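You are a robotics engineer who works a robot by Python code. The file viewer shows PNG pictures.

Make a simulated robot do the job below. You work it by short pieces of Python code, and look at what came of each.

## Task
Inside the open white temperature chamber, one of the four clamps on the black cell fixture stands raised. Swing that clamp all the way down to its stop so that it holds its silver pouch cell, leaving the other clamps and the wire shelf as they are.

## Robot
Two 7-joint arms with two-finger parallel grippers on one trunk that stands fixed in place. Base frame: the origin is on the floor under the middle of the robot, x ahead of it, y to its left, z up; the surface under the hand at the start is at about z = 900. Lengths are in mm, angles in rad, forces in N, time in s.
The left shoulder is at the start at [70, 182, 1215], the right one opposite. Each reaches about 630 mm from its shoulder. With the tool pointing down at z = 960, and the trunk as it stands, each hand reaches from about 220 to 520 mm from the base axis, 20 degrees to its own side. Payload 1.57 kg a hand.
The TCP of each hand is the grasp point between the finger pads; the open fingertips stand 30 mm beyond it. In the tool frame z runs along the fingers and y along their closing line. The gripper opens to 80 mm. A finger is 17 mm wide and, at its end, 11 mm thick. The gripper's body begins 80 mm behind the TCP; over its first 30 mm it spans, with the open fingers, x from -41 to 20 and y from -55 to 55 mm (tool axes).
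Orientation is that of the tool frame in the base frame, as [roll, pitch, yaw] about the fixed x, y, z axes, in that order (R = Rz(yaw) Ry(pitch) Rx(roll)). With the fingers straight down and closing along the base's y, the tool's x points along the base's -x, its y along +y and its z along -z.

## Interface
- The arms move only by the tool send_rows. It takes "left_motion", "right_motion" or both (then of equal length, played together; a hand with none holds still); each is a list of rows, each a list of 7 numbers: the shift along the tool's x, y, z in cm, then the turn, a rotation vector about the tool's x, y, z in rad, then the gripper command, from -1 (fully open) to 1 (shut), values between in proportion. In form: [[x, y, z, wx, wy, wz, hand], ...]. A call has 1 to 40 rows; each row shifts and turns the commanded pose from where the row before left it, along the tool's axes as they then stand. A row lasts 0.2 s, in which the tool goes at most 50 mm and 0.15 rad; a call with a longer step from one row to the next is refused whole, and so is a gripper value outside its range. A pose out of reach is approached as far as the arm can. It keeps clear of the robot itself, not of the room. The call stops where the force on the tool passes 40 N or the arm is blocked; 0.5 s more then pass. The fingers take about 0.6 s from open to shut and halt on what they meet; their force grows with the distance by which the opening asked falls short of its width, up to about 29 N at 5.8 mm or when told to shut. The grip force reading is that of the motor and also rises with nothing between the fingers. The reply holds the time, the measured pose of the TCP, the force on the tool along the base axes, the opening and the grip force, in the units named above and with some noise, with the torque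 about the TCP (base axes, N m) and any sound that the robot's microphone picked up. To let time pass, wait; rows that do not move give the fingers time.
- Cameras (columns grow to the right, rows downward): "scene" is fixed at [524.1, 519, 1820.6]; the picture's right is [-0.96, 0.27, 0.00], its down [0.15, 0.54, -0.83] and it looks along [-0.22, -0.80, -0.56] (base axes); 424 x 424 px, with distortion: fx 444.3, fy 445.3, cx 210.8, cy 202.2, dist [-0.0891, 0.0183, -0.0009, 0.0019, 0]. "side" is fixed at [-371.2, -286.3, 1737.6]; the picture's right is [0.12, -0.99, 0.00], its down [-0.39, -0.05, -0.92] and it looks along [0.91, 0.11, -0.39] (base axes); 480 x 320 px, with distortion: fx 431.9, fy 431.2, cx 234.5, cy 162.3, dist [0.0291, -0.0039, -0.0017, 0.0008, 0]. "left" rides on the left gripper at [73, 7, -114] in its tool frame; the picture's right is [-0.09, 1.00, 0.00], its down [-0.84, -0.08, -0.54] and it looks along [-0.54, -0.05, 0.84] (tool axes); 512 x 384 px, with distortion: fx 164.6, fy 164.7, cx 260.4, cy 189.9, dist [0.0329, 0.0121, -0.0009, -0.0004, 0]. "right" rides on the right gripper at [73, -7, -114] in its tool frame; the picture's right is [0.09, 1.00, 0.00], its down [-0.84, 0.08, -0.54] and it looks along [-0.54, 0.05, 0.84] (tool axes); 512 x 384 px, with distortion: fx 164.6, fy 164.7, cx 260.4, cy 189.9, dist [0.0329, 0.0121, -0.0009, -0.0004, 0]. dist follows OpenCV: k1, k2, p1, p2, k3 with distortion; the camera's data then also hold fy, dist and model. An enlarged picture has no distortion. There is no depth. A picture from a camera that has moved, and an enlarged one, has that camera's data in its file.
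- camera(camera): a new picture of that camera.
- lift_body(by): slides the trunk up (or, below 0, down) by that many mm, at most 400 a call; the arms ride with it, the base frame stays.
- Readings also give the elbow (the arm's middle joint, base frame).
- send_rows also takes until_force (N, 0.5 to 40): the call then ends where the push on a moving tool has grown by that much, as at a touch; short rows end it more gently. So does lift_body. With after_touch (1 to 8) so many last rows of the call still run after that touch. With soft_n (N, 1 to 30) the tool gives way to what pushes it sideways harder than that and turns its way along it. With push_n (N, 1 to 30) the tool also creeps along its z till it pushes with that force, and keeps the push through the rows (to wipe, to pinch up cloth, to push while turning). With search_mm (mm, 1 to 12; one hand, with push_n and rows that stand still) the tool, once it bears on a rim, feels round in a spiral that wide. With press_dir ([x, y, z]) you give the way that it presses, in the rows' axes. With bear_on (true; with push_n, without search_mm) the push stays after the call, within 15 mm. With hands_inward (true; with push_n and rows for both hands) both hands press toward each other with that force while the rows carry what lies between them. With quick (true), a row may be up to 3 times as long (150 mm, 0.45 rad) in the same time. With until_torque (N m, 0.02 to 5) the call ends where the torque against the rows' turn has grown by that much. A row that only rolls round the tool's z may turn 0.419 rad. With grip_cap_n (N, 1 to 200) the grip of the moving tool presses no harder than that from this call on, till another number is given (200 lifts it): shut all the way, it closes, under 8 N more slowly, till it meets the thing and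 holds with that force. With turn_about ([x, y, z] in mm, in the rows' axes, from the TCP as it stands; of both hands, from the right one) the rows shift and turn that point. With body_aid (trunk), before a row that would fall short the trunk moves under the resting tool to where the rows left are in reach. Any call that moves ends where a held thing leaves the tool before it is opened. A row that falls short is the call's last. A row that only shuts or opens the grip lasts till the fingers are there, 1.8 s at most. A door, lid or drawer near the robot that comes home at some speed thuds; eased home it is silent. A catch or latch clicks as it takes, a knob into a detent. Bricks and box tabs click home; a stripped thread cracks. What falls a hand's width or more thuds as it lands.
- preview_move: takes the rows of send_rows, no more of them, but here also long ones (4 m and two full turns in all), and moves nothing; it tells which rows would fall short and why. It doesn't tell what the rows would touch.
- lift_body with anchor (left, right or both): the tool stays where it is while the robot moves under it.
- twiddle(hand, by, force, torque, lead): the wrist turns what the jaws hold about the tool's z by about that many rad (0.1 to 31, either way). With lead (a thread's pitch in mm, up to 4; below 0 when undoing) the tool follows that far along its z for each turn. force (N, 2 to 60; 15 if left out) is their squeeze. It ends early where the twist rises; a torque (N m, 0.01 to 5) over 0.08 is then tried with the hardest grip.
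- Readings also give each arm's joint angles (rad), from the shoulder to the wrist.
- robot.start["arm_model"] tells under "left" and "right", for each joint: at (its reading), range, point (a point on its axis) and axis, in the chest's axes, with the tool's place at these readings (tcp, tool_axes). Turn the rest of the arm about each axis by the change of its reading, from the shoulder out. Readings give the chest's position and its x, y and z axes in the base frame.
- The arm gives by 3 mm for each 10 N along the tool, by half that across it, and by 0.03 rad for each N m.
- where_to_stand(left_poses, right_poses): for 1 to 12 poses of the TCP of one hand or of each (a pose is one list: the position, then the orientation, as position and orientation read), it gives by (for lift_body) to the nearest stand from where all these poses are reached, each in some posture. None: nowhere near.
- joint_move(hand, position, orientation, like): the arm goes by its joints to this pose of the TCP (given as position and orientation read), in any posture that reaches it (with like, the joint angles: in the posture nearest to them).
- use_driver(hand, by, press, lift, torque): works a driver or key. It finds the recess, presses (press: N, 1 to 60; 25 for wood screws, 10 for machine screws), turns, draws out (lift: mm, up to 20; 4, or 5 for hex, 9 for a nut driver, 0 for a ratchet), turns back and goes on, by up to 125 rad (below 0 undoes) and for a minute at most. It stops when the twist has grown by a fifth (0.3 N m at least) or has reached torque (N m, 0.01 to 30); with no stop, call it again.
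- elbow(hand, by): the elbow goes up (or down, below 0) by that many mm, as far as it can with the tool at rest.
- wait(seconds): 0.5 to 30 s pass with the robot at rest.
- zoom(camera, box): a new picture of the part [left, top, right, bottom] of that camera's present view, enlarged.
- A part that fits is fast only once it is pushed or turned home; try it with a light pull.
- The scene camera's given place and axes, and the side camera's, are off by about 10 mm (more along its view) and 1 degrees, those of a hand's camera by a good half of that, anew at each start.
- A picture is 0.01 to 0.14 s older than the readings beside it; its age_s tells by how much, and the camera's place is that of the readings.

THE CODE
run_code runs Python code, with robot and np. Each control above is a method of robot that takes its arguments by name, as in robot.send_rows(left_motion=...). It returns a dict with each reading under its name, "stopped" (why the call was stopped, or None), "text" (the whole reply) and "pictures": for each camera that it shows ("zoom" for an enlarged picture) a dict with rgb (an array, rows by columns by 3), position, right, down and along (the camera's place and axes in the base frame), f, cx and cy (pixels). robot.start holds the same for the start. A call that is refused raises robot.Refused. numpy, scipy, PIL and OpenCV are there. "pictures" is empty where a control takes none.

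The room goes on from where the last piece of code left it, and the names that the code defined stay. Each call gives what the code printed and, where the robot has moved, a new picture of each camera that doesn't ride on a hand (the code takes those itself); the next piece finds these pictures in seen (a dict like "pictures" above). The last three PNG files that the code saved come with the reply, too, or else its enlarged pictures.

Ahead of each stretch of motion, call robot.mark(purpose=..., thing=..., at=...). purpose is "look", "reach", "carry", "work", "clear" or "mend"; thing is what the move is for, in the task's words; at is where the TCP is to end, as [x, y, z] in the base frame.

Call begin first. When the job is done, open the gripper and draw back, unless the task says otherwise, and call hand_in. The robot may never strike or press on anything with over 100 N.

Request:
begin()

```text
The code runs in /workdir/runs/start0.
clock: 0.0
left_position: [338.0, 182.5, 1296.7]
left_orientation: [3.141, 0.0, -3.142]
left_contact_force: [0.0, 0.0, 0.4]
left_wrist_torque: [-0.01, 0.0, 0.0]
left_gripper_width: 80.0
left_grasp_force: 0.1
left_joint angles: [2.738, 0.333, -2.381, 0.97, -0.572, 2.009, -2.74]
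left_elbow: [168.0, 238.4, 1404.0]
right_position: [336.2, -182.0, 1297.9]
right_orientation: [-3.14, 0.0, 3.141]
right_contact_force: [0.3, -0.1, -0.3]
right_wrist_torque: [-0.03, -0.01, 0.01]
right_gripper_width: 79.8
right_grasp_force: 0.0
right_joint angles: [2.742, 0.326, -2.395, 0.965, -0.562, 2.009, -2.749]
right_elbow: [167.8, -237.1, 1402.7]
trunk travel left (down, up): [-852.0, 88.0]
chest position: [3.9, -0.7, 1214.8]
chest axes: [[1.0, 0.0, -0.0022], [0.0, 1.0, 0.0001], [0.0022, -0.0001, 1.0]]
at 0 s; pictures: scene, side
```

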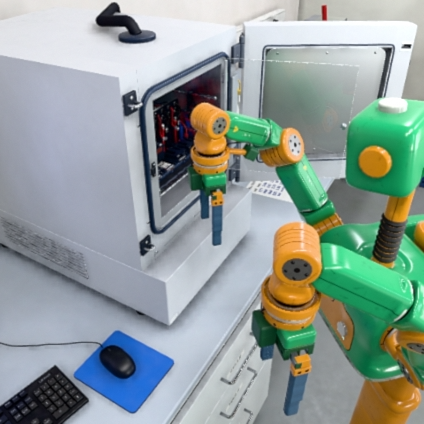

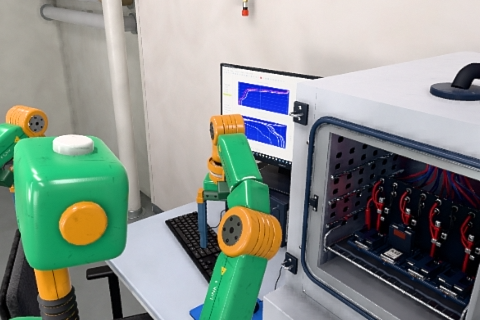

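```python
from PIL import Image
import cv2
def sv(p,n): Image.fromarray(p['rgb']).save(n)
print(robot.start.keys())
z=robot.zoom(camera='side',box=[300,130,480,320]); Z1=z['pictures']['zoom']; print(z['text']); sv(Z1,'a.png')
print({k:v for k,v in Z1.items() if k!='rgb'},Z1['rgb'].shape)
z=robot.zoom(camera='scene',box=[125,50,275,250]); Z2=z['pictures']['zoom']; sv(Z2,'b.png')
z=robot.zoom(camera='side',box=[360,200,440,280]); Z3=z['pictures']['zoom']; sv(Z3,'c.png')
print(robot.start['arm_model'])
```

```text
dict_keys(['stopped', 'text', 'clock', 'left_position', 'left_orientation', 'left_contact_force', 'left_wrist_torque', 'left_gripper_width', 'left_grasp_force', 'left_joint angles', 'left_elbow', 'right_position', 'right_orientation', 'right_contact_force', 'right_wrist_torque', 'right_gripper_width', 'right_grasp_force', 'right_joint angles', 'right_elbow', 'trunk travel left (down, up)', 'chest position', 'chest axes', 'pictures', 'arm_model'])
1.69 times; it has an f, cx and cy of its own
{'position': array([-371.2, -286.3, 1737.6]), 'right': array([ 0.1242, -0.9923,  0.    ]), 'down': array([-0.3885, -0.0486, -0.9202]), 'along': array([ 0.913 ,  0.1143, -0.3915]), 'f': 728.2, 'cx': 66.5, 'cy': 54.3, 'age_s': 0.09} (320, 480, 3)
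{'left': {'at': [2.73807, 0.33353, -2.38133, 0.97093, -0.57177, 2.00957, -2.74087], 'range': [[-1.15192, 2.96706], [-0.40143, 2.56563], [-2.56563, 2.56563], [0.03491, 2.51327], [-2.86234, 2.86234], [-2.00713, 2.00713], [-3.00197, 3.00197]], 'point': [[67.3, 129.9, -0.1], [67.3, 182.2, -0.1], [91.5, 203.6, 56.9], [164.8, 239.1, 188.2], [215.7, 230.6, 232.9], [329.7, 182.3, 291.7], [330.0, 182.3, 236.7]], 'axis': [[0.0, -1.0, 0.0001], [-0.9206, 0.0, 0.3906], [-0.3691, -0.3274, -0.8698], [0.5417, 0.6847, -0.4876], [-0.8317, 0.3526, -0.4288], [0.3897, 0.921, 0.0015], [-0.0047, 0.0004, 1.0]], 'slides': [False, False, False, False, False, False, False], 'tcp': [330.7, 182.2, 81.7], 'tool_axes': [[-1.0, -0.0004, -0.0047], [-0.0004, 1.0, -0.0004], [0.0047, -0.0004, -1.0]]}, 'right': {'at': [2.74139, 0.32673, -2.39494, 0.96447, -0.56235, 2.00957, -2.74907], 'range': [[-1.15192, 2.96706], [-0.40143, 2.56563], [-2.56563, 2.56563], [0.03491, 2.51327], [-2.86234, 2.86234], [-2.00713, 2.00713], [-3.00197, 3.00197]], 'point': [[67.3, -129.7, 0.0], [67.3, -181.9, 0.0], [91.3, -202.9, 57.2], [164.5, -237.6, 188.8], [215.4, -229.4, 233.6], [329.8, -182.0, 292.4], [330.0, -182.0, 237.4]], 'axis': [[0.0, -1.0, 0.0001], [0.9218, 0.0, -0.3876], [0.3671, -0.3209, 0.8731], [-0.5348, 0.6952, 0.4803], [0.8346, 0.3458, 0.4288], [-0.382, 0.9241, -0.0016], [0.0048, 0.0002, -1.0]], 'slides': [False, False, False, False, False, False, False], 'tcp': [330.8, -181.9, 82.4], 'tool_axes': [[-1.0, 0.0004, -0.0048], [0.0004, 1.0, 0.0002], [0.0048, 0.0002, -1.0]]}}
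at 0 s; pictures: a.png, b.png, c.png
```

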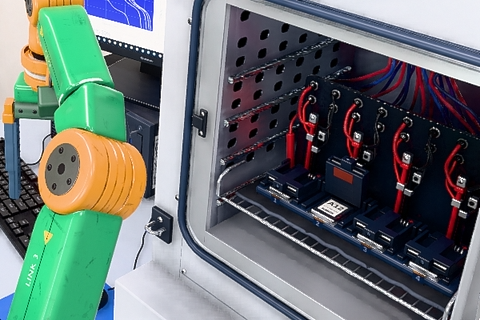

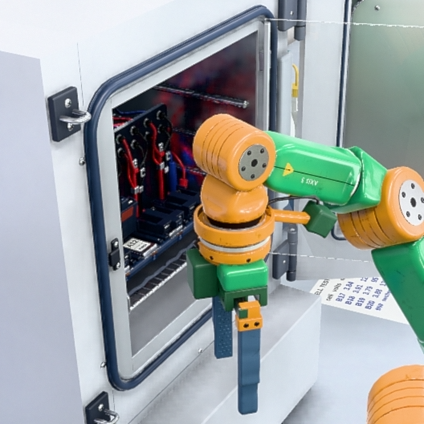

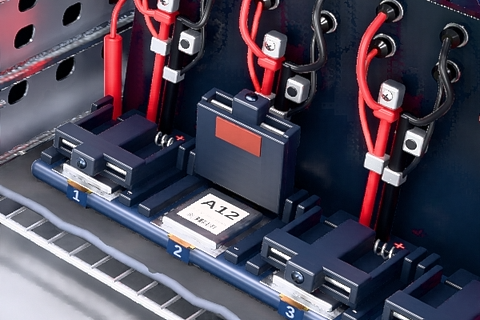

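```python
def big(p,n,s=2):
    im=Image.fromarray(p['rgb']); im.resize((im.width*s,im.height*s),Image.LANCZOS).save(n)
def zm(c,b):
    z=robot.zoom(camera=c,box=b); return z['pictures']['zoom']
S1=zm('side',[365,215,425,269]); big(S1,'a.png')
C1=zm('scene',[145,125,205,195]); big(C1,'b.png')
R0=robot.camera(camera='right')['pictures']['right']; big(R0,'c.png')
for p in (S1,C1,R0): print({k:v for k,v in p.items() if k!='rgb'},p['rgb'].shape)
```

```text
{'position': array([-371.2, -286.3, 1737.6]), 'right': array([ 0.1242, -0.9923,  0.    ]), 'down': array([-0.3885, -0.0486, -0.9202]), 'along': array([ 0.913 ,  0.1143, -0.3915]), 'f': 2561.8, 'cx': -707.0, 'cy': -312.3, 'age_s': 0.09} (320, 480, 3)
{'position': array([ 524.1,  519. , 1820.6]), 'right': array([-0.9635,  0.2677,  0.    ]), 'down': array([ 0.1511,  0.5438, -0.8255]), 'along': array([-0.221 , -0.7953, -0.5644]), 'f': 2684.0, 'cx': 429.3, 'cy': 467.3, 'age_s': 0.117} (424, 424, 3)
{'position': array([ 264. , -188.5, 1410.8]), 'right': array([-0.0917,  0.9958,  0.001 ]), 'down': array([0.8366, 0.0764, 0.5425]), 'along': array([ 0.5401,  0.0505, -0.8401]), 'f': 164.6, 'cx': 260.4, 'cy': 189.9, 'fy': 164.7, 'dist': array([ 0.0329,  0.0121, -0.0009, -0.0004,  0.    ]), 'model': 'radial', 'age_s': 0.114} (384, 512, 3)
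at 0 s; pictures: a.png, b.png, c.png
```

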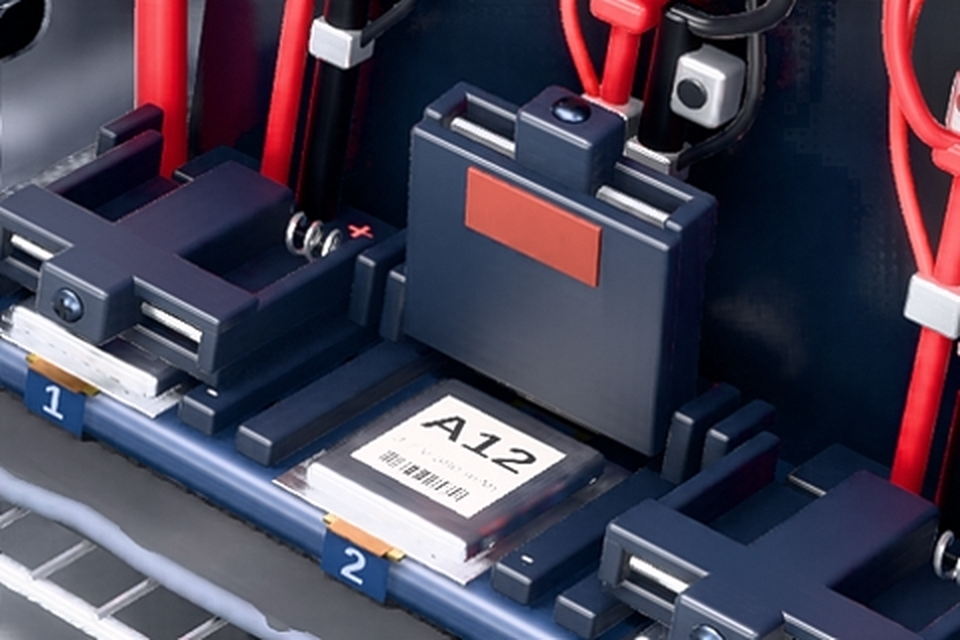

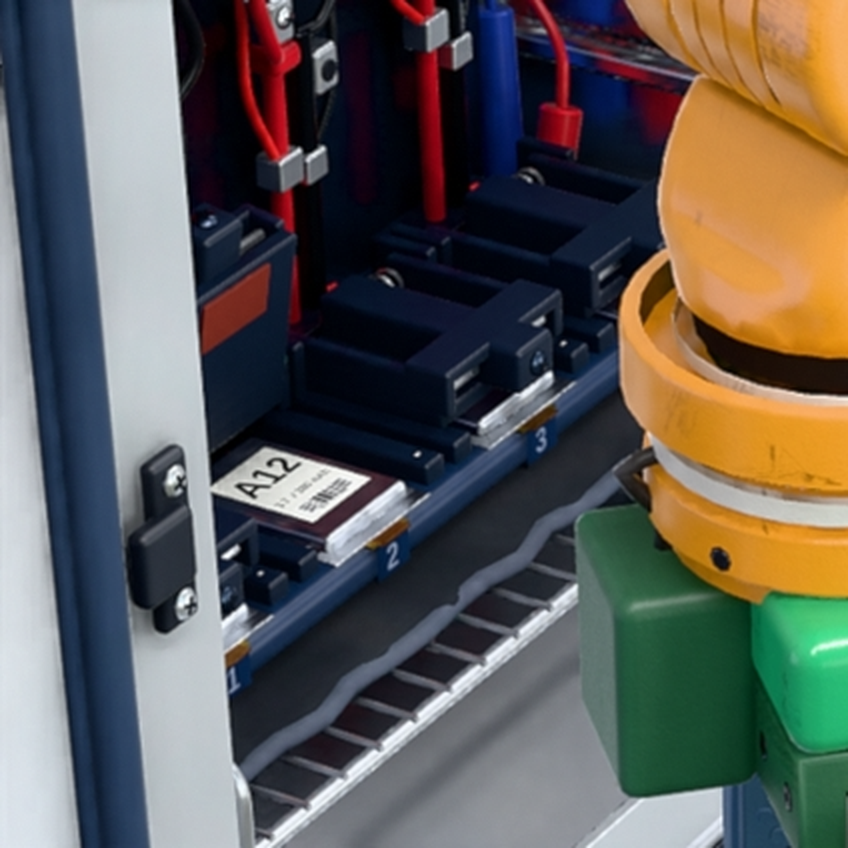

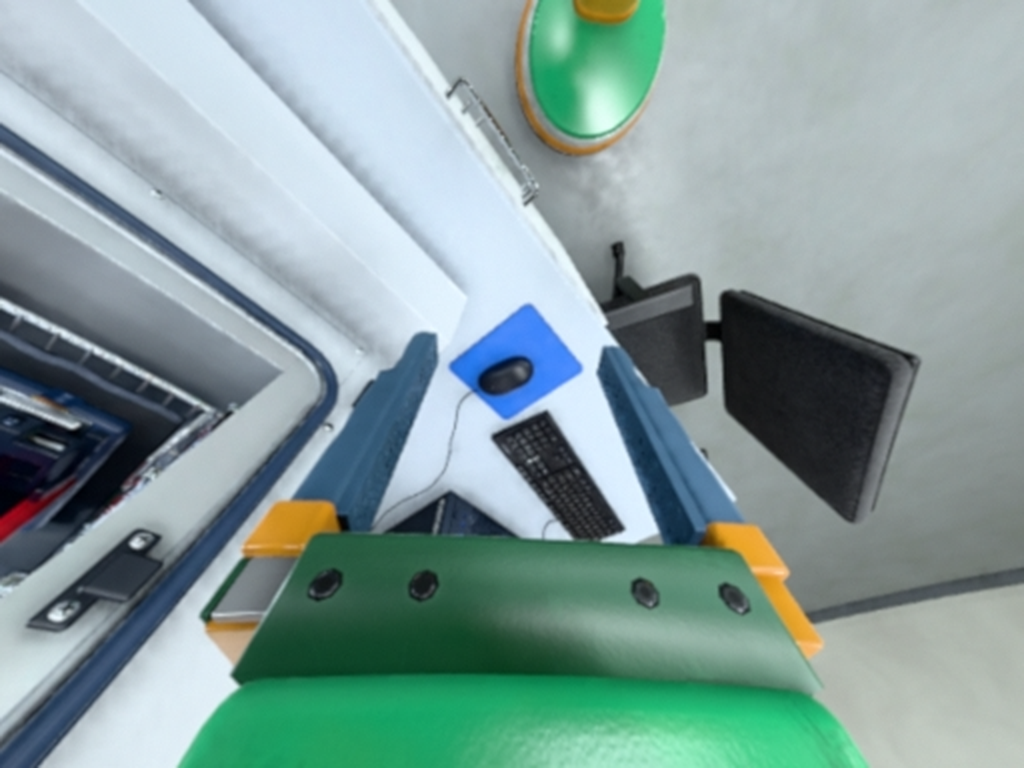

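```python
np.set_printoptions(precision=1,suppress=True)
def ray(p,u,v):
    if 'dist' in p:
        K=np.array([[p['f'],0,p['cx']],[0,p['fy'],p['cy']],[0,0,1]])
        x,y=cv2.undistortPoints(np.array([[[u,v]]],float),K,np.array(p['dist']))[0,0]
    else: x,y=(u-p['cx'])/p['f'],(v-p['cy'])/p['f']
    d=np.array(p['along'])+x*np.array(p['right'])+y*np.array(p['down'])
    return np.array(p['position'],float),d/np.linalg.norm(d)
def tri(*rs):
    A=np.zeros((3,3));b=np.zeros(3)
    for o,d in rs:
        M=np.eye(3)-np.outer(d,d);A+=M;b+=M@o
    X=np.linalg.solve(A,b)
    return X,[float(np.linalg.norm(np.cross(X-o,d))) for o,d in rs]
def proj(p,X):
    d=np.array(X)-p['position']; c=np.array([d@p['right'],d@p['down'],d@p['along']])
    if 'dist' in p:
        K=np.array([[p['f'],0,p['cx']],[0,p['fy'],p['cy']],[0,0,1]])
        return cv2.projectPoints(c[None],np.zeros(3),np.zeros(3),K,np.array(p['dist']))[0][0,0]
    return np.array([p['cx']+p['f']*c[0]/c[2],p['cy']+p['f']*c[1]/c[2]])
F={'screw2':((570,108),(207,220)),'padRT':((601,226),(271,263)),'padRB':((597,287),(266,311)),'l2':((353,565),(393,556)),'l1':((53,402),(234,680)),'screw3':((706,638),(538,362)),'screw1':((67,304),(229,594)),
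'A_bl':((447,395),(212,487)),'A_br':((563,453),(265,446)),'A_fr':((467,518),(369,480)),'A_fl':((351,455),(312,523)),'dot':((526,560),(417,455))}
P={}
for k,(a,b) in F.items():
    X,e=tri(ray(S1,a[0]/2,a[1]/2),ray(C1,b[0]/2,b[1]/2));P[k]=X;print(k,X,np.array(e))
S2=zm('side',[280,100,480,320]); big(S2,'a.png')
C2=zm('scene',[120,40,300,260]); big(C2,'b.png')
L0=robot.camera(camera='left')['pictures']['left']; big(L0,'c.png')
```

```text
screw2 [ 382.2 -515.9 1300.3] [2.1 2.1]
padRT [ 368.6 -519.6 1286.5] [2.3 2.3]
padRB [ 370.2 -521.2 1274.2] [2.2 2.2]
l2 [ 351.7 -485.1 1229.9] [2.3 2.3]
l1 [ 393.9 -443.2 1229.6] [1.9 1.9]
screw3 [ 309.4 -526.8 1250.4] [2.7 2.7]
screw1 [ 393.4 -443.4 1250.1] [1.6 1.6]
A_bl [ 387.  -505.7 1240.9] [2. 2.]
A_br [ 372.5 -521.4 1240.7] [2. 2.]
A_fr [ 353.  -502.1 1239.7] [2.2 2.2]
A_fl [ 368.6 -486.7 1239.8] [2.2 2.2]
dot [ 340.9 -508.6 1240.8] [2.3 2.3]
at 0 s; pictures: a.png, b.png, c.png
```

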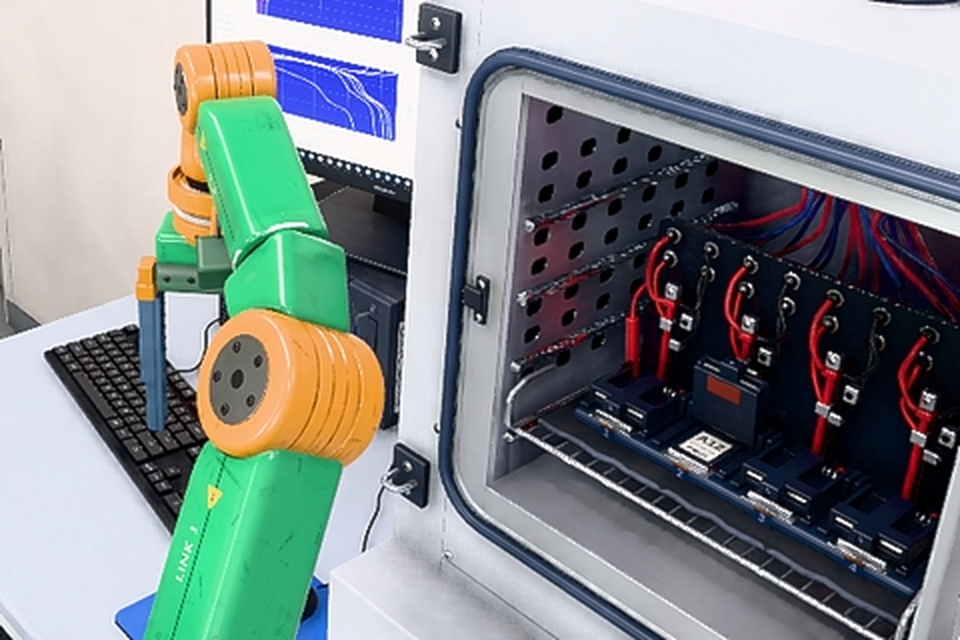

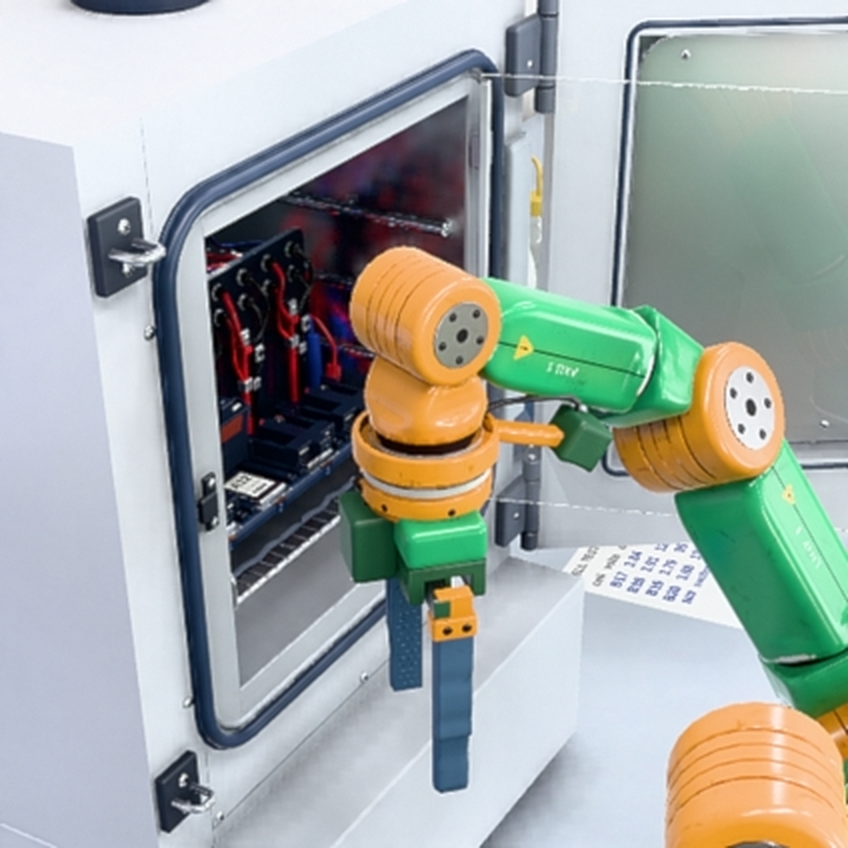

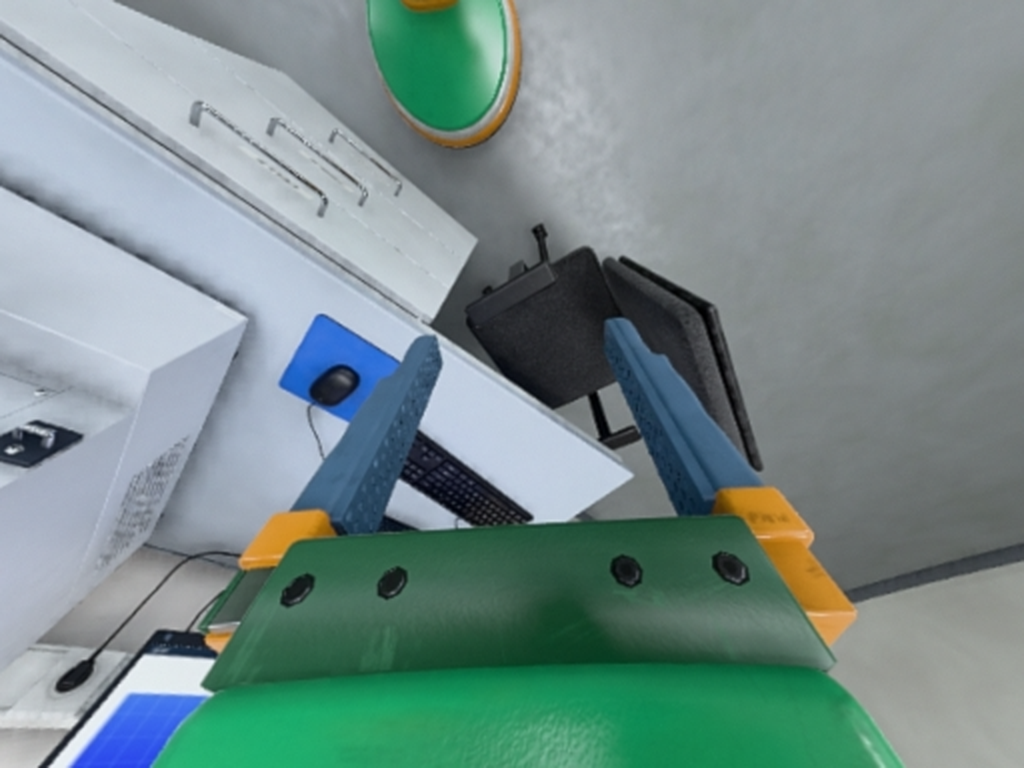

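```python
S3=zm('side',[365,170,465,250]); big(S3,'a.png')
C3=zm('scene',[145,85,215,155]); big(C3,'b.png')
C4=zm('scene',[140,160,240,260]); big(C4,'c.png')
```

```text
at 0 s; pictures: a.png, b.png, c.png
```

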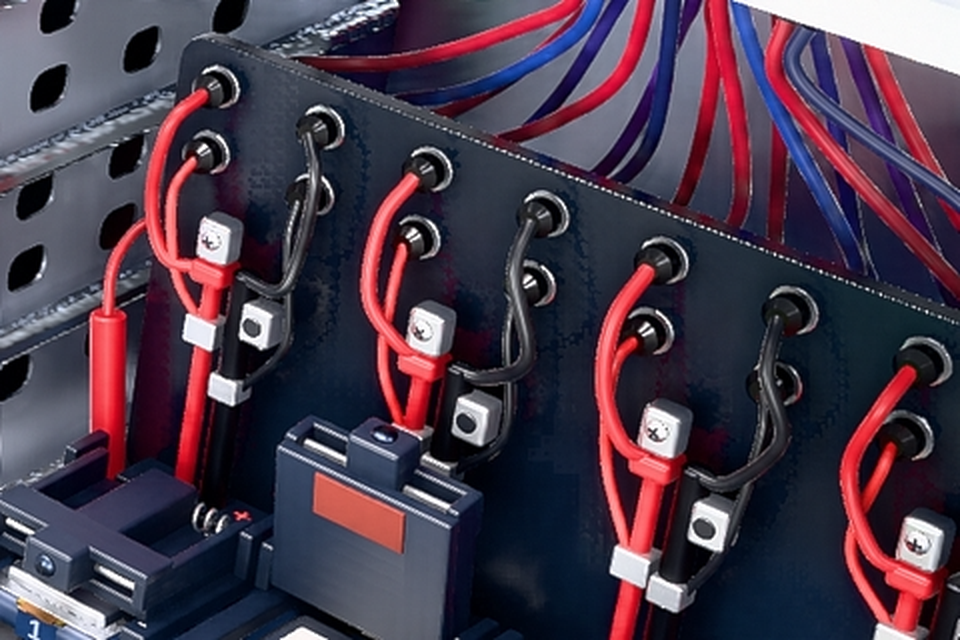

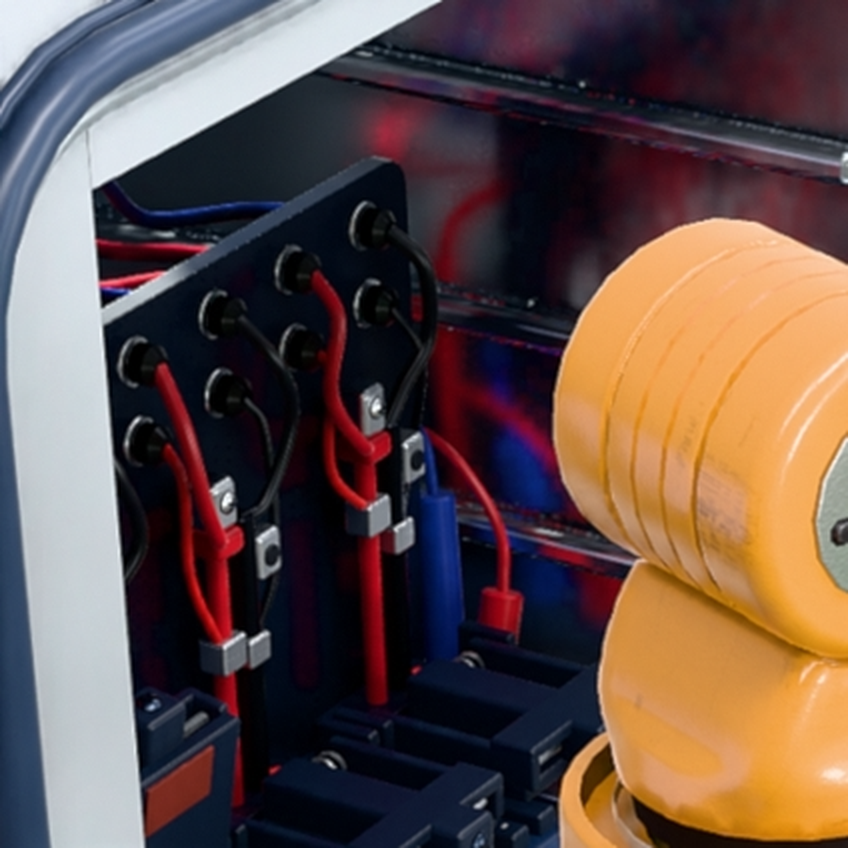

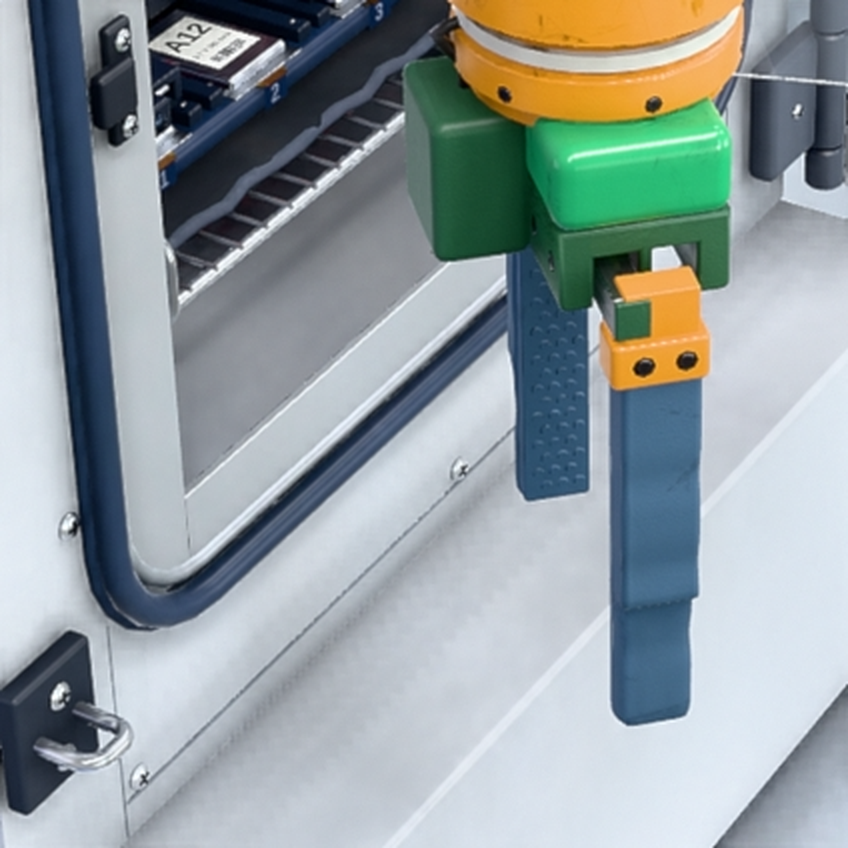

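```python
s_=P['screw1']-P['screw3']; s_[2]=0; s_/=np.linalg.norm(s_); d_=np.array([s_[1],-s_[0],0]); up=np.array([0,0,1.])
O=(P['screw1']+P['screw3'])/2; O[2]=0
def ch(X): X=np.array(X)-O; return np.array([X@d_,X@s_,X[2]])
def bs(c): return O+c[0]*d_+c[1]*s_+c[2]*up
print(O,np.round(d_,3).tolist())
for k in P: print(k,ch(P[k]))
def T(n,p,a,q,b):
    X,e=tri(ray(p,a[0]/2,a[1]/2),ray(q,b[0]/2,b[1]/2));P[n]=X;print(n,X,ch(X),np.array(e))
T('redlug3',S3,(657,428),C3,(227,499))
T('blklug3',S3,(703,528),C3,(272,553))
T('clip3',S3,(628,570),C3,(234,655))
T('hole3',S3,(664,259),C3,(138,362))
T('hole4',S3,(926,361),C3,(294,270))
T('openTL',S2,(524,94),C2,(205,237))
T('openBL',S2,(491,487),C2,(240,690))
T('latchscrew_top',S2,(482,284),C1,(176,481))
T('latchscrew_bot',S2,(479,317),C1,(186,603))
T('catchtop',S2,(438,22),C2,(124,226))
T('scrA',S2,(458,123),C2,(149,332))
T('scrB',S2,(437,428),C2,(187,702))
T('scrC',S2,(448,555),C2,(219,817))
def onplane(p,a,n,X0):
    o,d=ray(p,a[0]/2,a[1]/2); return o+d*((X0-o)@n)/(d@n)
print('openTR',ch(onplane(C2,(467,95),d_,P['openTL'])))
print('openR side',ch(onplane(S2,(920,600),d_,P['openTL'])))
# fingertips
for sgn in (1,-1):
    X=np.array([336.2,-182+sgn*45.5,1267.9]); print(proj(C4,X)*2,proj(S2,X)*2)
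for k in ['latchscrew_top','latchscrew_bot','scrB','scrC','openBL','screw1','l1']: print(k,proj(R0,P[k])*2,proj(L0,P[k])*2)
R1=zm('right',[0,140,200,340]); big(R1,'a.png')
R2=zm('right',[0,170,80,250]); big(R2,'b.png')
C5=zm('scene',[210,0,424,214]); big(C5,'c.png')
```

```text
[ 351.4 -485.1    0. ] [0.704, -0.71, 0.0]
screw2 [  43.6    0.2 1300.3]
padRT [  36.6  -12.  1286.5]
padRB [  38.9  -12.1 1274.2]
l2 [   0.2    0.2 1229.9]
l1 [   0.2   59.7 1229.6]
screw3 [  -0.   -59.2 1250.4]
screw1 [  -0.    59.2 1250.1]
A_bl [  39.7   10.8 1240.9]
A_br [  40.6  -10.5 1240.7]
A_fr [  13.2  -10.8 1239.7]
A_fl [  13.2   11.1 1239.8]
dot [   9.3  -23.9 1240.8]
redlug3 [ 354.6 -567.1 1322. ] [  60.5  -55.4 1322. ] [2. 2.]
blklug3 [ 343.7 -577.3 1302.9] [  60.   -70.4 1302.9] [2. 2.]
clip3 [ 355.3 -567.6 1283.4] [  61.3  -55.3 1283.4] [1.8 1.8]
hole3 [ 372.1 -567.7 1356.4] [  73.2  -43.4 1356.4] [2.1 2.1]
hole4 [ 329.4 -609.5 1356.7] [  72.9 -103.2 1356.7] [2.3 2.3]
openTL [ 404.6 -367.6 1473.9] [ -45.9  120.5 1473.9] [0.8 0.8]
openBL [ 405.9 -368.6 1167.1] [ -44.4  120.7 1167.1] [2.9 2.9]
latchscrew_top [ 414.2 -351.5 1330.5] [ -50.7  138.7 1330.5] [1.7 1.7]
latchscrew_bot [ 414.3 -351.2 1304.4] [ -50.8  138.9 1304.4] [1.8 1.8]
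catchtop [ 452.5 -312.1 1505.8] [ -51.6  193.7 1505.8] [0.9 0.9]
scrA [ 443.6 -329.6 1438.5] [ -45.5  175.  1438.5] [0.3 0.3]
scrB [ 443.6 -329.5 1191.5] [ -45.6  175.  1191.5] [1.1 1.1]
scrC [ 429.3 -343.5 1084. ] [ -45.7  155.  1084. ] [2. 2.]
openTR [ -45.9 -179.6 1471.2]
openR side [ -45.9 -174.5 1272.5]
[624.9 663.7] [155.8 403.8]
[526.5 444.2] [290.4 413.3]
latchscrew_top [ 66.  559.1] [-1837.4   941.9]
latchscrew_bot [141.3 499.3] [-1143.8   731.8]
scrB [329.7 404.6] [-111.4  471.6]
scrC [362.2 332.3] [ 44.8 383.1]
openBL [283. 346.] [-183.2  419.7]
screw1 [ 15.2 382.3] [-1038.2   558.6]
l1 [ 67.3 363.9] [-786.4  507.2]
at 0 s; pictures: a.png, b.png, c.png
```

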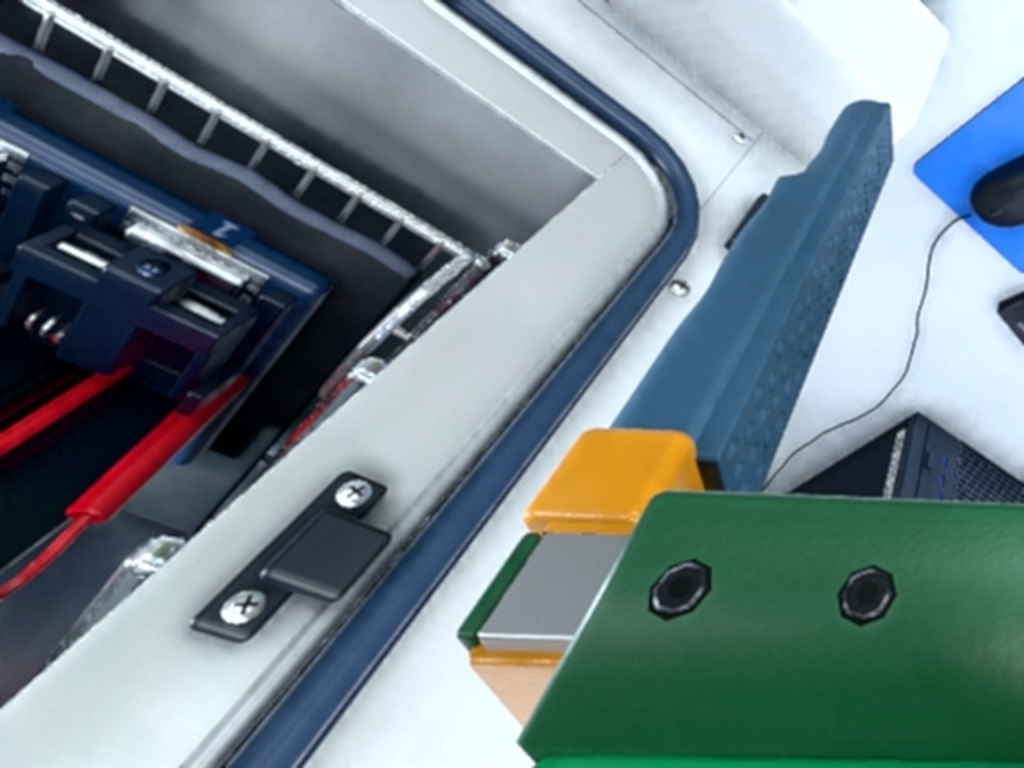

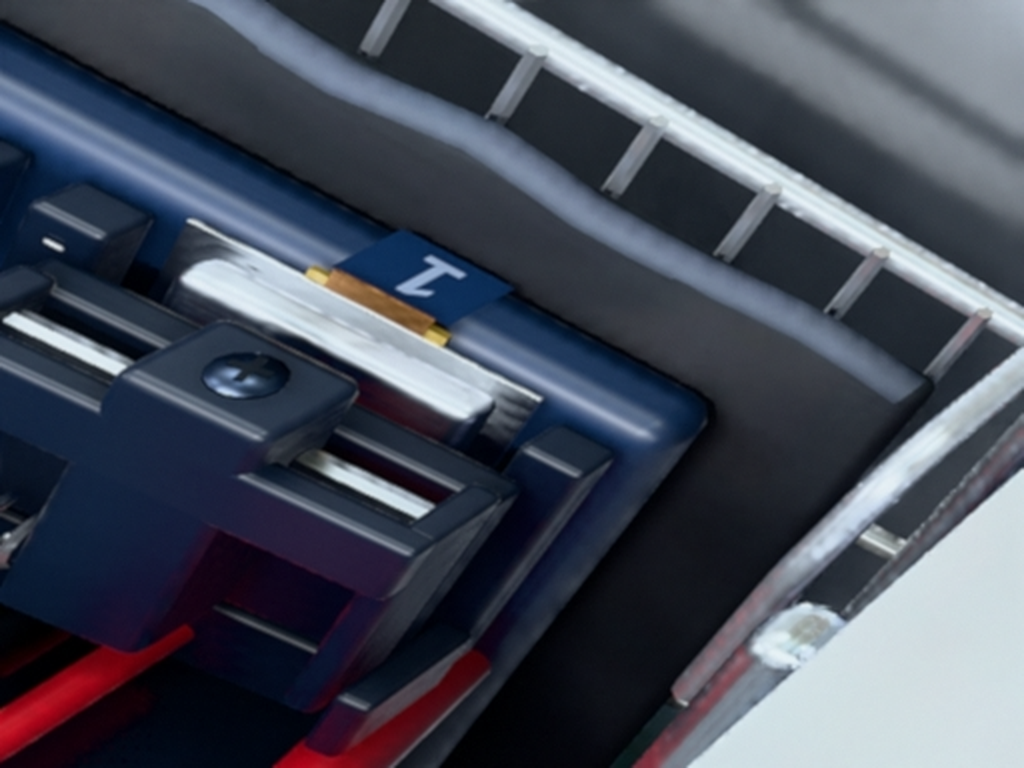

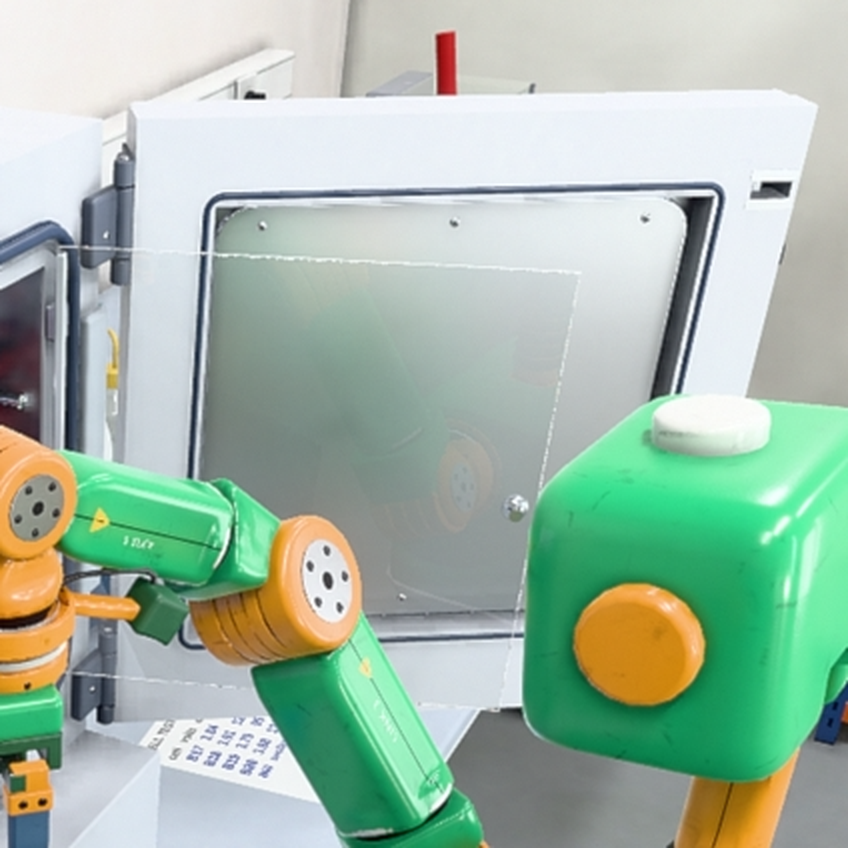

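```python
S4=zm('side',[170,170,260,255]); big(S4,'a.png')
C6=zm('scene',[185,185,250,250]); big(C6,'b.png')
C7=zm('scene',[240,335,325,420]); big(C7,'c.png')
```

```text
at 0 s; pictures: a.png, b.png, c.png
```

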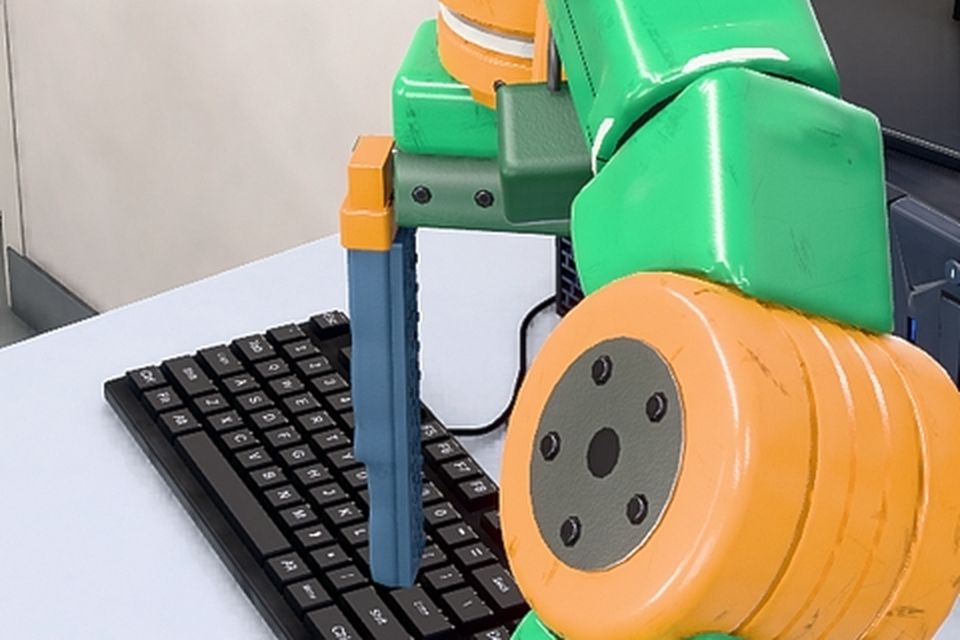

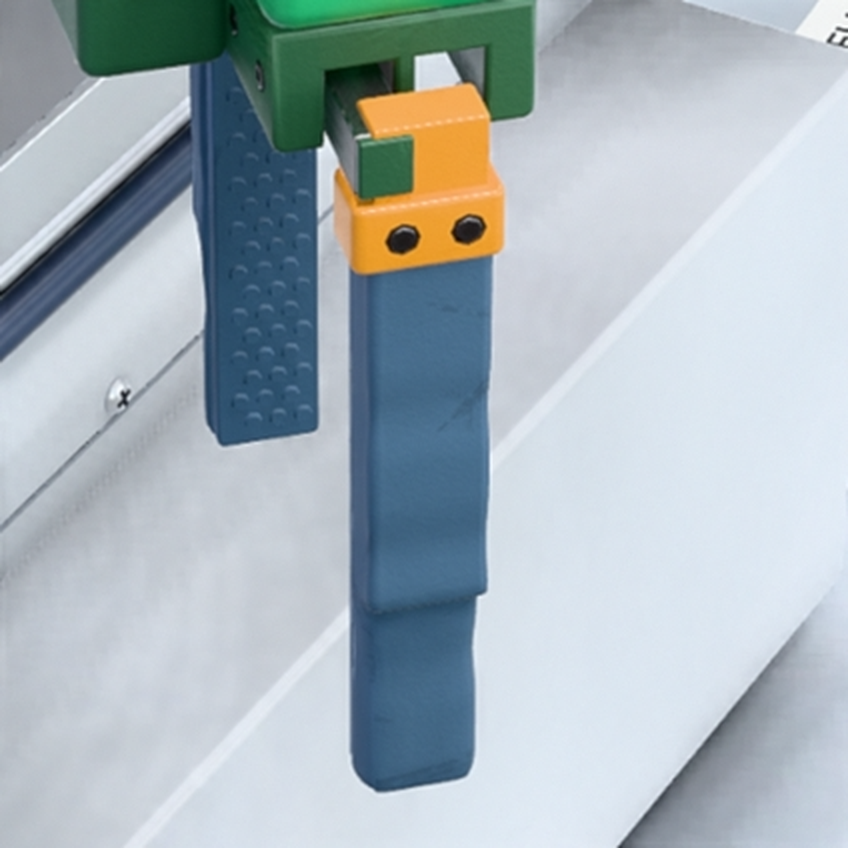

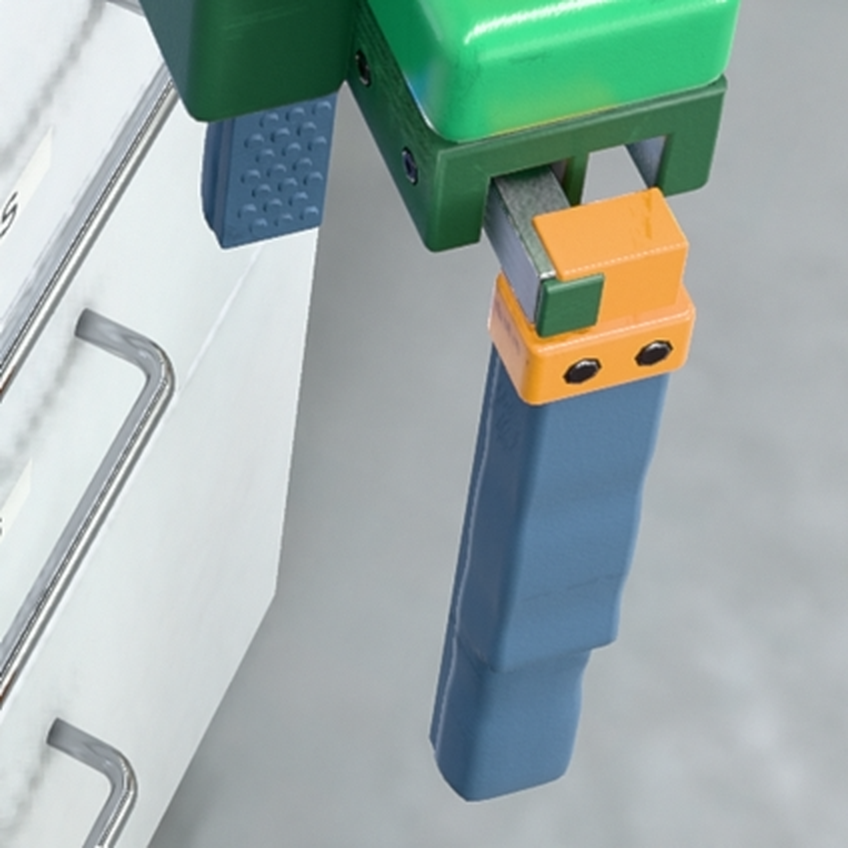

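```python
R3=zm('right',[190,140,330,245]); big(R3,'a.png')
S5=zm('side',[385,217,420,245]); big(S5,'b.png')
C8=zm('scene',[155,133,190,168]); 
im=(255*(C8['rgb']/255.)**0.5).astype(np.uint8); big({'rgb':im},'c.png')
```

```text
at 0 s; pictures: a.png, b.png, c.png
```

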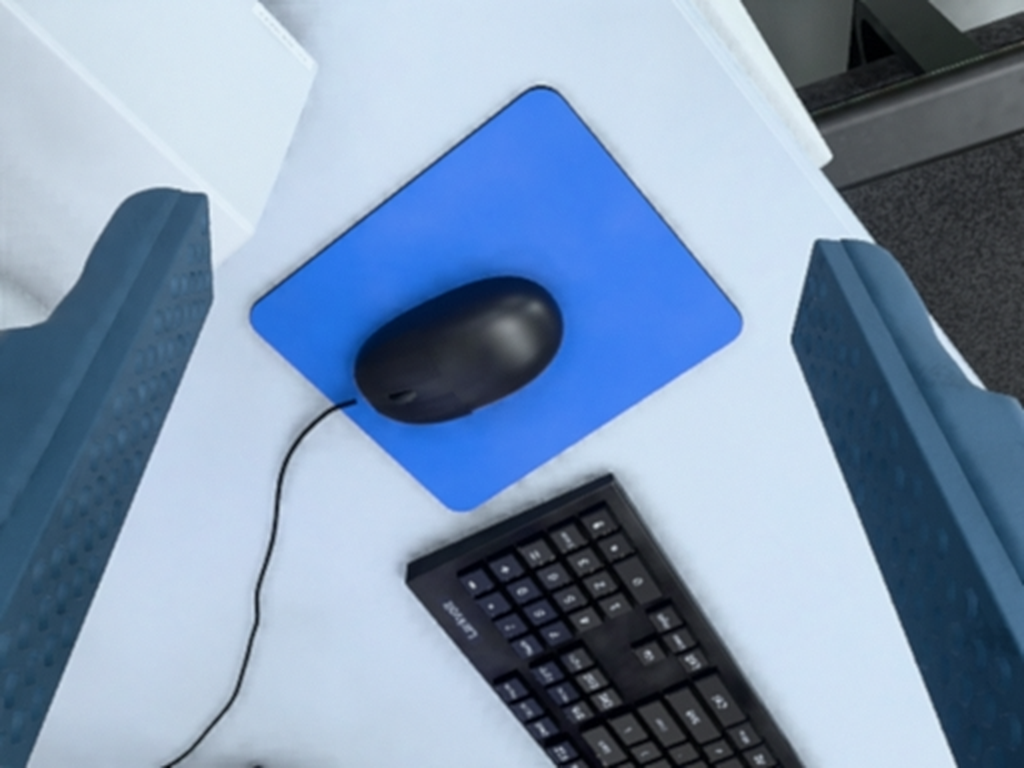

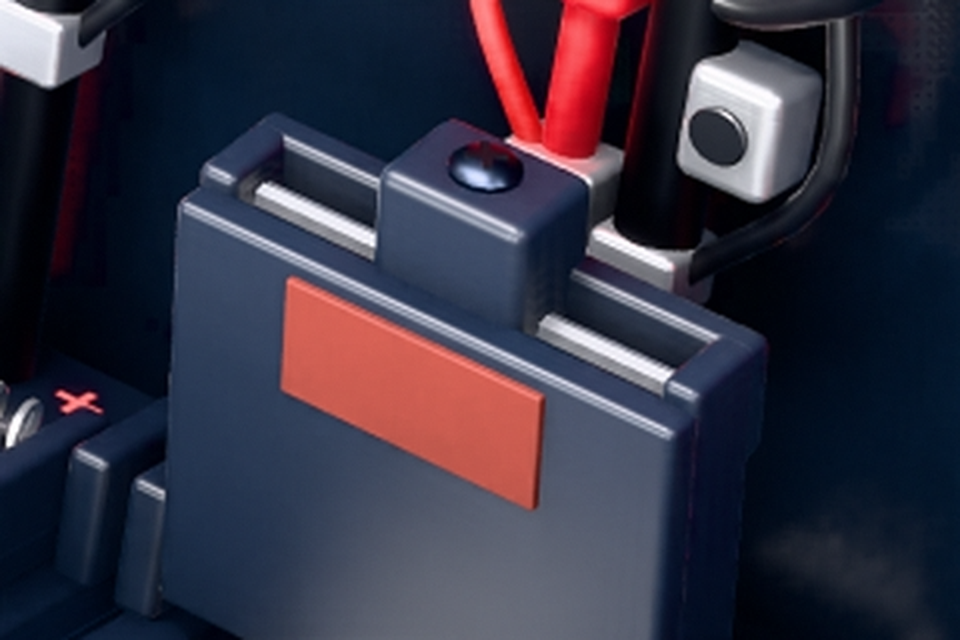

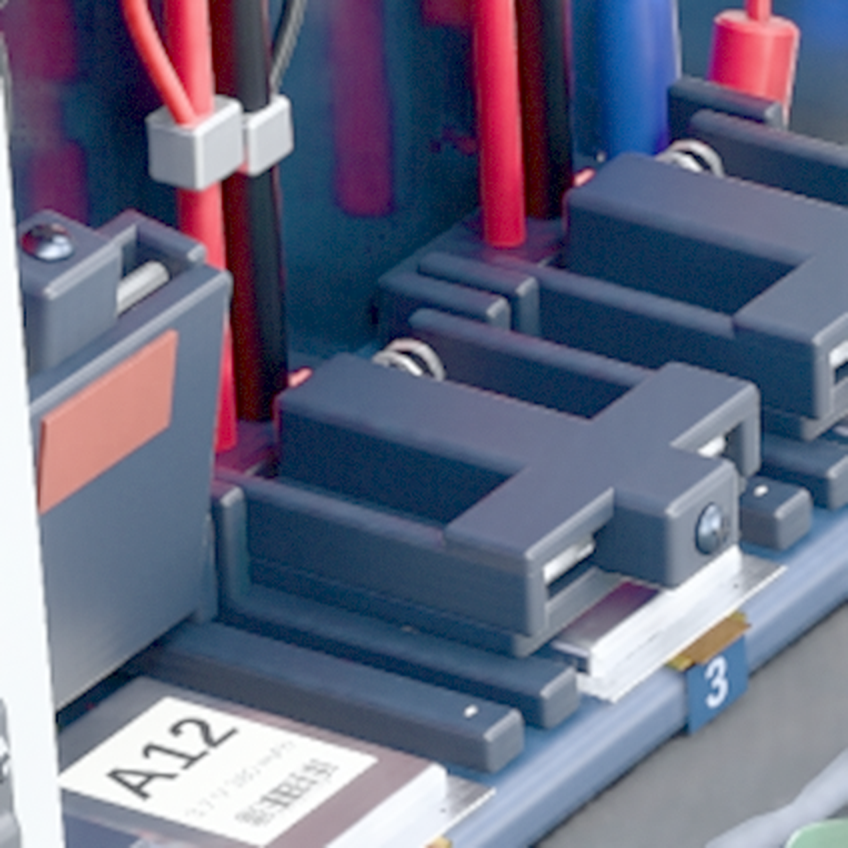

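```python
from scipy.spatial.transform import Rotation as Rot
from scipy.optimize import least_squares
def pose(r,h='right'): return np.array(r[h+'_position'],float),Rot.from_euler('xyz',r[h+'_orientation']).as_matrix()
def tp(r,v,h='right'):
    p,R=pose(r,h); return p+R@np.array(v,float)
st=robot.start
OBS=[] # cam, pic, px, name or xyz, sigma(px in 2x)
def ob(c,p,a,n,sg=None): OBS.append((c,p,np.array(a,float)/2-0.25,n,sg))
for k,(a,b) in F.items(): ob('side',S1,a,k); ob('scene',C1,b,k)
for n,p,a,q,b in [('redlug3',S3,(657,428),C3,(227,499)),('blklug3',S3,(703,528),C3,(272,553)),('openTL',S2,(524,94),C3,(93,190)),('openBL',S2,(491,487),C4,(186,496)),('latchscrew_top',S2,(482,284),C1,(176,481)),('latchscrew_bot',S2,(479,317),C1,(186,603)),('catchtop',S2,(438,22),C2,(124,226)),('scrA',S2,(458,123),C2,(149,332)),('scrB',S2,(437,428),C4,(70,526)),('scrC',S2,(448,555),C4,(140,777))]:
    ob('side',p,a,n); ob('scene',q,b,n)
for n,p,a in [('latchscrew_top',R1,(245,607)),('latchscrew_bot',R1,(354,492)),('scrB',R1,(680,288)),('scrC',R1,(741,137)),('openBL',R1,(597,178)),('screw1',R2,(244,373)),('l1',R2,(430,277))]: ob('right',p,a,n)
W=8.0
ob('scene',C6,(220,446),tp(st,[-W,-40,30]),1);ob('scene',C6,(318,432),tp(st,[W,-40,30]),1)
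ob('scene',C7,(222,248),tp(st,[-W,-40,30],'left'),1.5);ob('scene',C7,(322,226),tp(st,[W,-40,30],'left'),1.5)
ob('side',S4,(413,586),tp(st,[W,40,30]),1)
for a,v in [((206,194),[W,-40,30]),((213,298),[-W,-40,30]),((816,240),[W,40,30]),((791,342),[-W,40,30])]: ob('right',R3,a,tp(st,v),0.5)
CAMS=['scene','side','right']; CX=np.zeros((3,6))
def cor(c,p,cx=None):
    x=(CX if cx is None else cx)[CAMS.index(c)]
    M=np.array([p['right'],p['down'],p['along']]).T
    q=dict(p); q['position']=p['position']+M@x[:3]; M2=M@Rot.from_rotvec(x[3:]).as_matrix()
    q['right'],q['down'],q['along']=M2.T; return q
def BA(verbose=True):
    global CX
    names=sorted({o[3] for o in OBS if isinstance(o[3],str)})
    def res(x):
        cx=x[:18].reshape(3,6); pts=dict(zip(names,x[18:].reshape(-1,3))); r=[]
        for c,p,a,n,sg in OBS:
            q=cor(c,p,cx); X=pts[n] if isinstance(n,str) else n
            dist=np.linalg.norm(X-q['position'])
            s=sg if sg else np.hypot(0.3,0.7*dist/p['f'])
            o,d=ray(q,*a); e=np.cross(X-o,d)/s; r+=list(e)
        r+=list((cx/np.array([[8,8,14,.012,.012,.012]]*2+[[4,4,7,.007,.007,.007]])).ravel())
        return np.array(r)
    sol=least_squares(res,np.r_[CX.ravel(),np.ravel([P[n] for n in names])],x_scale='jac')
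    CX=sol.x[:18].reshape(3,6)
    for n,X in zip(names,sol.x[18:].reshape(-1,3)): P[n]=X
    print(CX[:,:3],CX[:,3:]*1000,'cost',sol.cost)
    e=np.linalg.norm(sol.fun[:-18].reshape(-1,3),axis=1)
    print([(o[0],o[3] if isinstance(o[3],str) else 'tip',round(v,1)) for o,v in zip(OBS,e) if v>1.5])
def reframe():
    global s_,d_,O
    s_=P['screw1']-P['screw3']; s_[2]=0; s_/=np.linalg.norm(s_); d_=np.array([s_[1],-s_[0],0]); O=(P['screw1']+P['screw3'])/2; O[2]=0
    print('O',O,'yaw',np.degrees(np.arctan2(d_[1],d_[0])))
BA(); reframe()
for k in P: print(k,P[k],ch(P[k]))
```

```text
[[ 1.4  0.3  5.9]
 [-4.  -4.9  8.4]
 [ 0.7 -3.4 -4.1]] [[10.4 -9.1 -0.5]
 [ 7.3  1.2 -6.9]
 [ 2.2 -2.7  6. ]] cost 11.404158307759099
[('side', 'openBL', np.float64(1.6))]
O [ 359.2 -480.9    0. ] yaw -44.731425561314346
screw2 [ 389.9 -511.1 1314.1] [  43.     0.1 1314.1]
padRT [ 376.5 -514.9 1300.4] [  36.2  -12.  1300.4]
padRB [ 378.1 -516.6 1288.3] [  38.4  -12.1 1288.3]
l2 [ 359.5 -481.  1244.4] [   0.3    0.1 1244.4]
l1 [ 401.  -439.3 1244.3] [   0.4   59.  1244.3]
screw3 [ 318.  -522.6 1264.6] [   0.   -58.6 1264.6]
screw1 [ 400.5 -439.3 1264.2] [   0.    58.6 1264.2]
A_bl [ 394.5 -501.2 1255.6] [  39.4   10.4 1255.6]
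A_br [ 380.3 -516.8 1255.3] [  40.2  -10.7 1255.3]
A_fr [ 361.  -497.8 1254.2] [  13.1  -10.8 1254.2]
A_fl [ 376.3 -482.5 1254.3] [  13.2   10.9 1254.3]
dot [ 349.1 -504.3 1255.2] [   9.2  -23.7 1255.2]
redlug3 [ 363.  -562.  1335.6] [  59.7  -55.  1335.6]
blklug3 [ 352.2 -572.3 1316.8] [  59.3  -69.8 1316.8]
clip3 [ 355.3 -567.6 1283.4] [  58.2  -64.4 1283.4]
hole3 [ 372.1 -567.7 1356.4] [  70.2  -52.6 1356.4]
hole4 [ 329.4 -609.5 1356.7] [  69.3 -112.3 1356.7]
openTL [ 411.8 -362.3 1484.5] [ -46.1  121.3 1484.5]
openBL [ 412.  -364.2 1183.4] [ -44.7  120.1 1183.4]
latchscrew_top [ 420.4 -346.7 1343.3] [ -51.   138.4 1343.3]
latchscrew_bot [ 420.4 -347.1 1317.3] [ -50.8  138.1 1317.3]
catchtop [ 458.  -306.6 1516.1] [ -52.5  193.3 1516.1]
scrA [ 449.4 -324.7 1450. ] [ -45.9  174.5 1450. ]
scrB [ 448.8 -326.8 1206.4] [ -44.8  172.5 1206.4]
scrC [ 434.7 -341.5 1101.6] [ -44.5  152.2 1101.6]
at 0 s; pictures: none, as the robot has not moved
```

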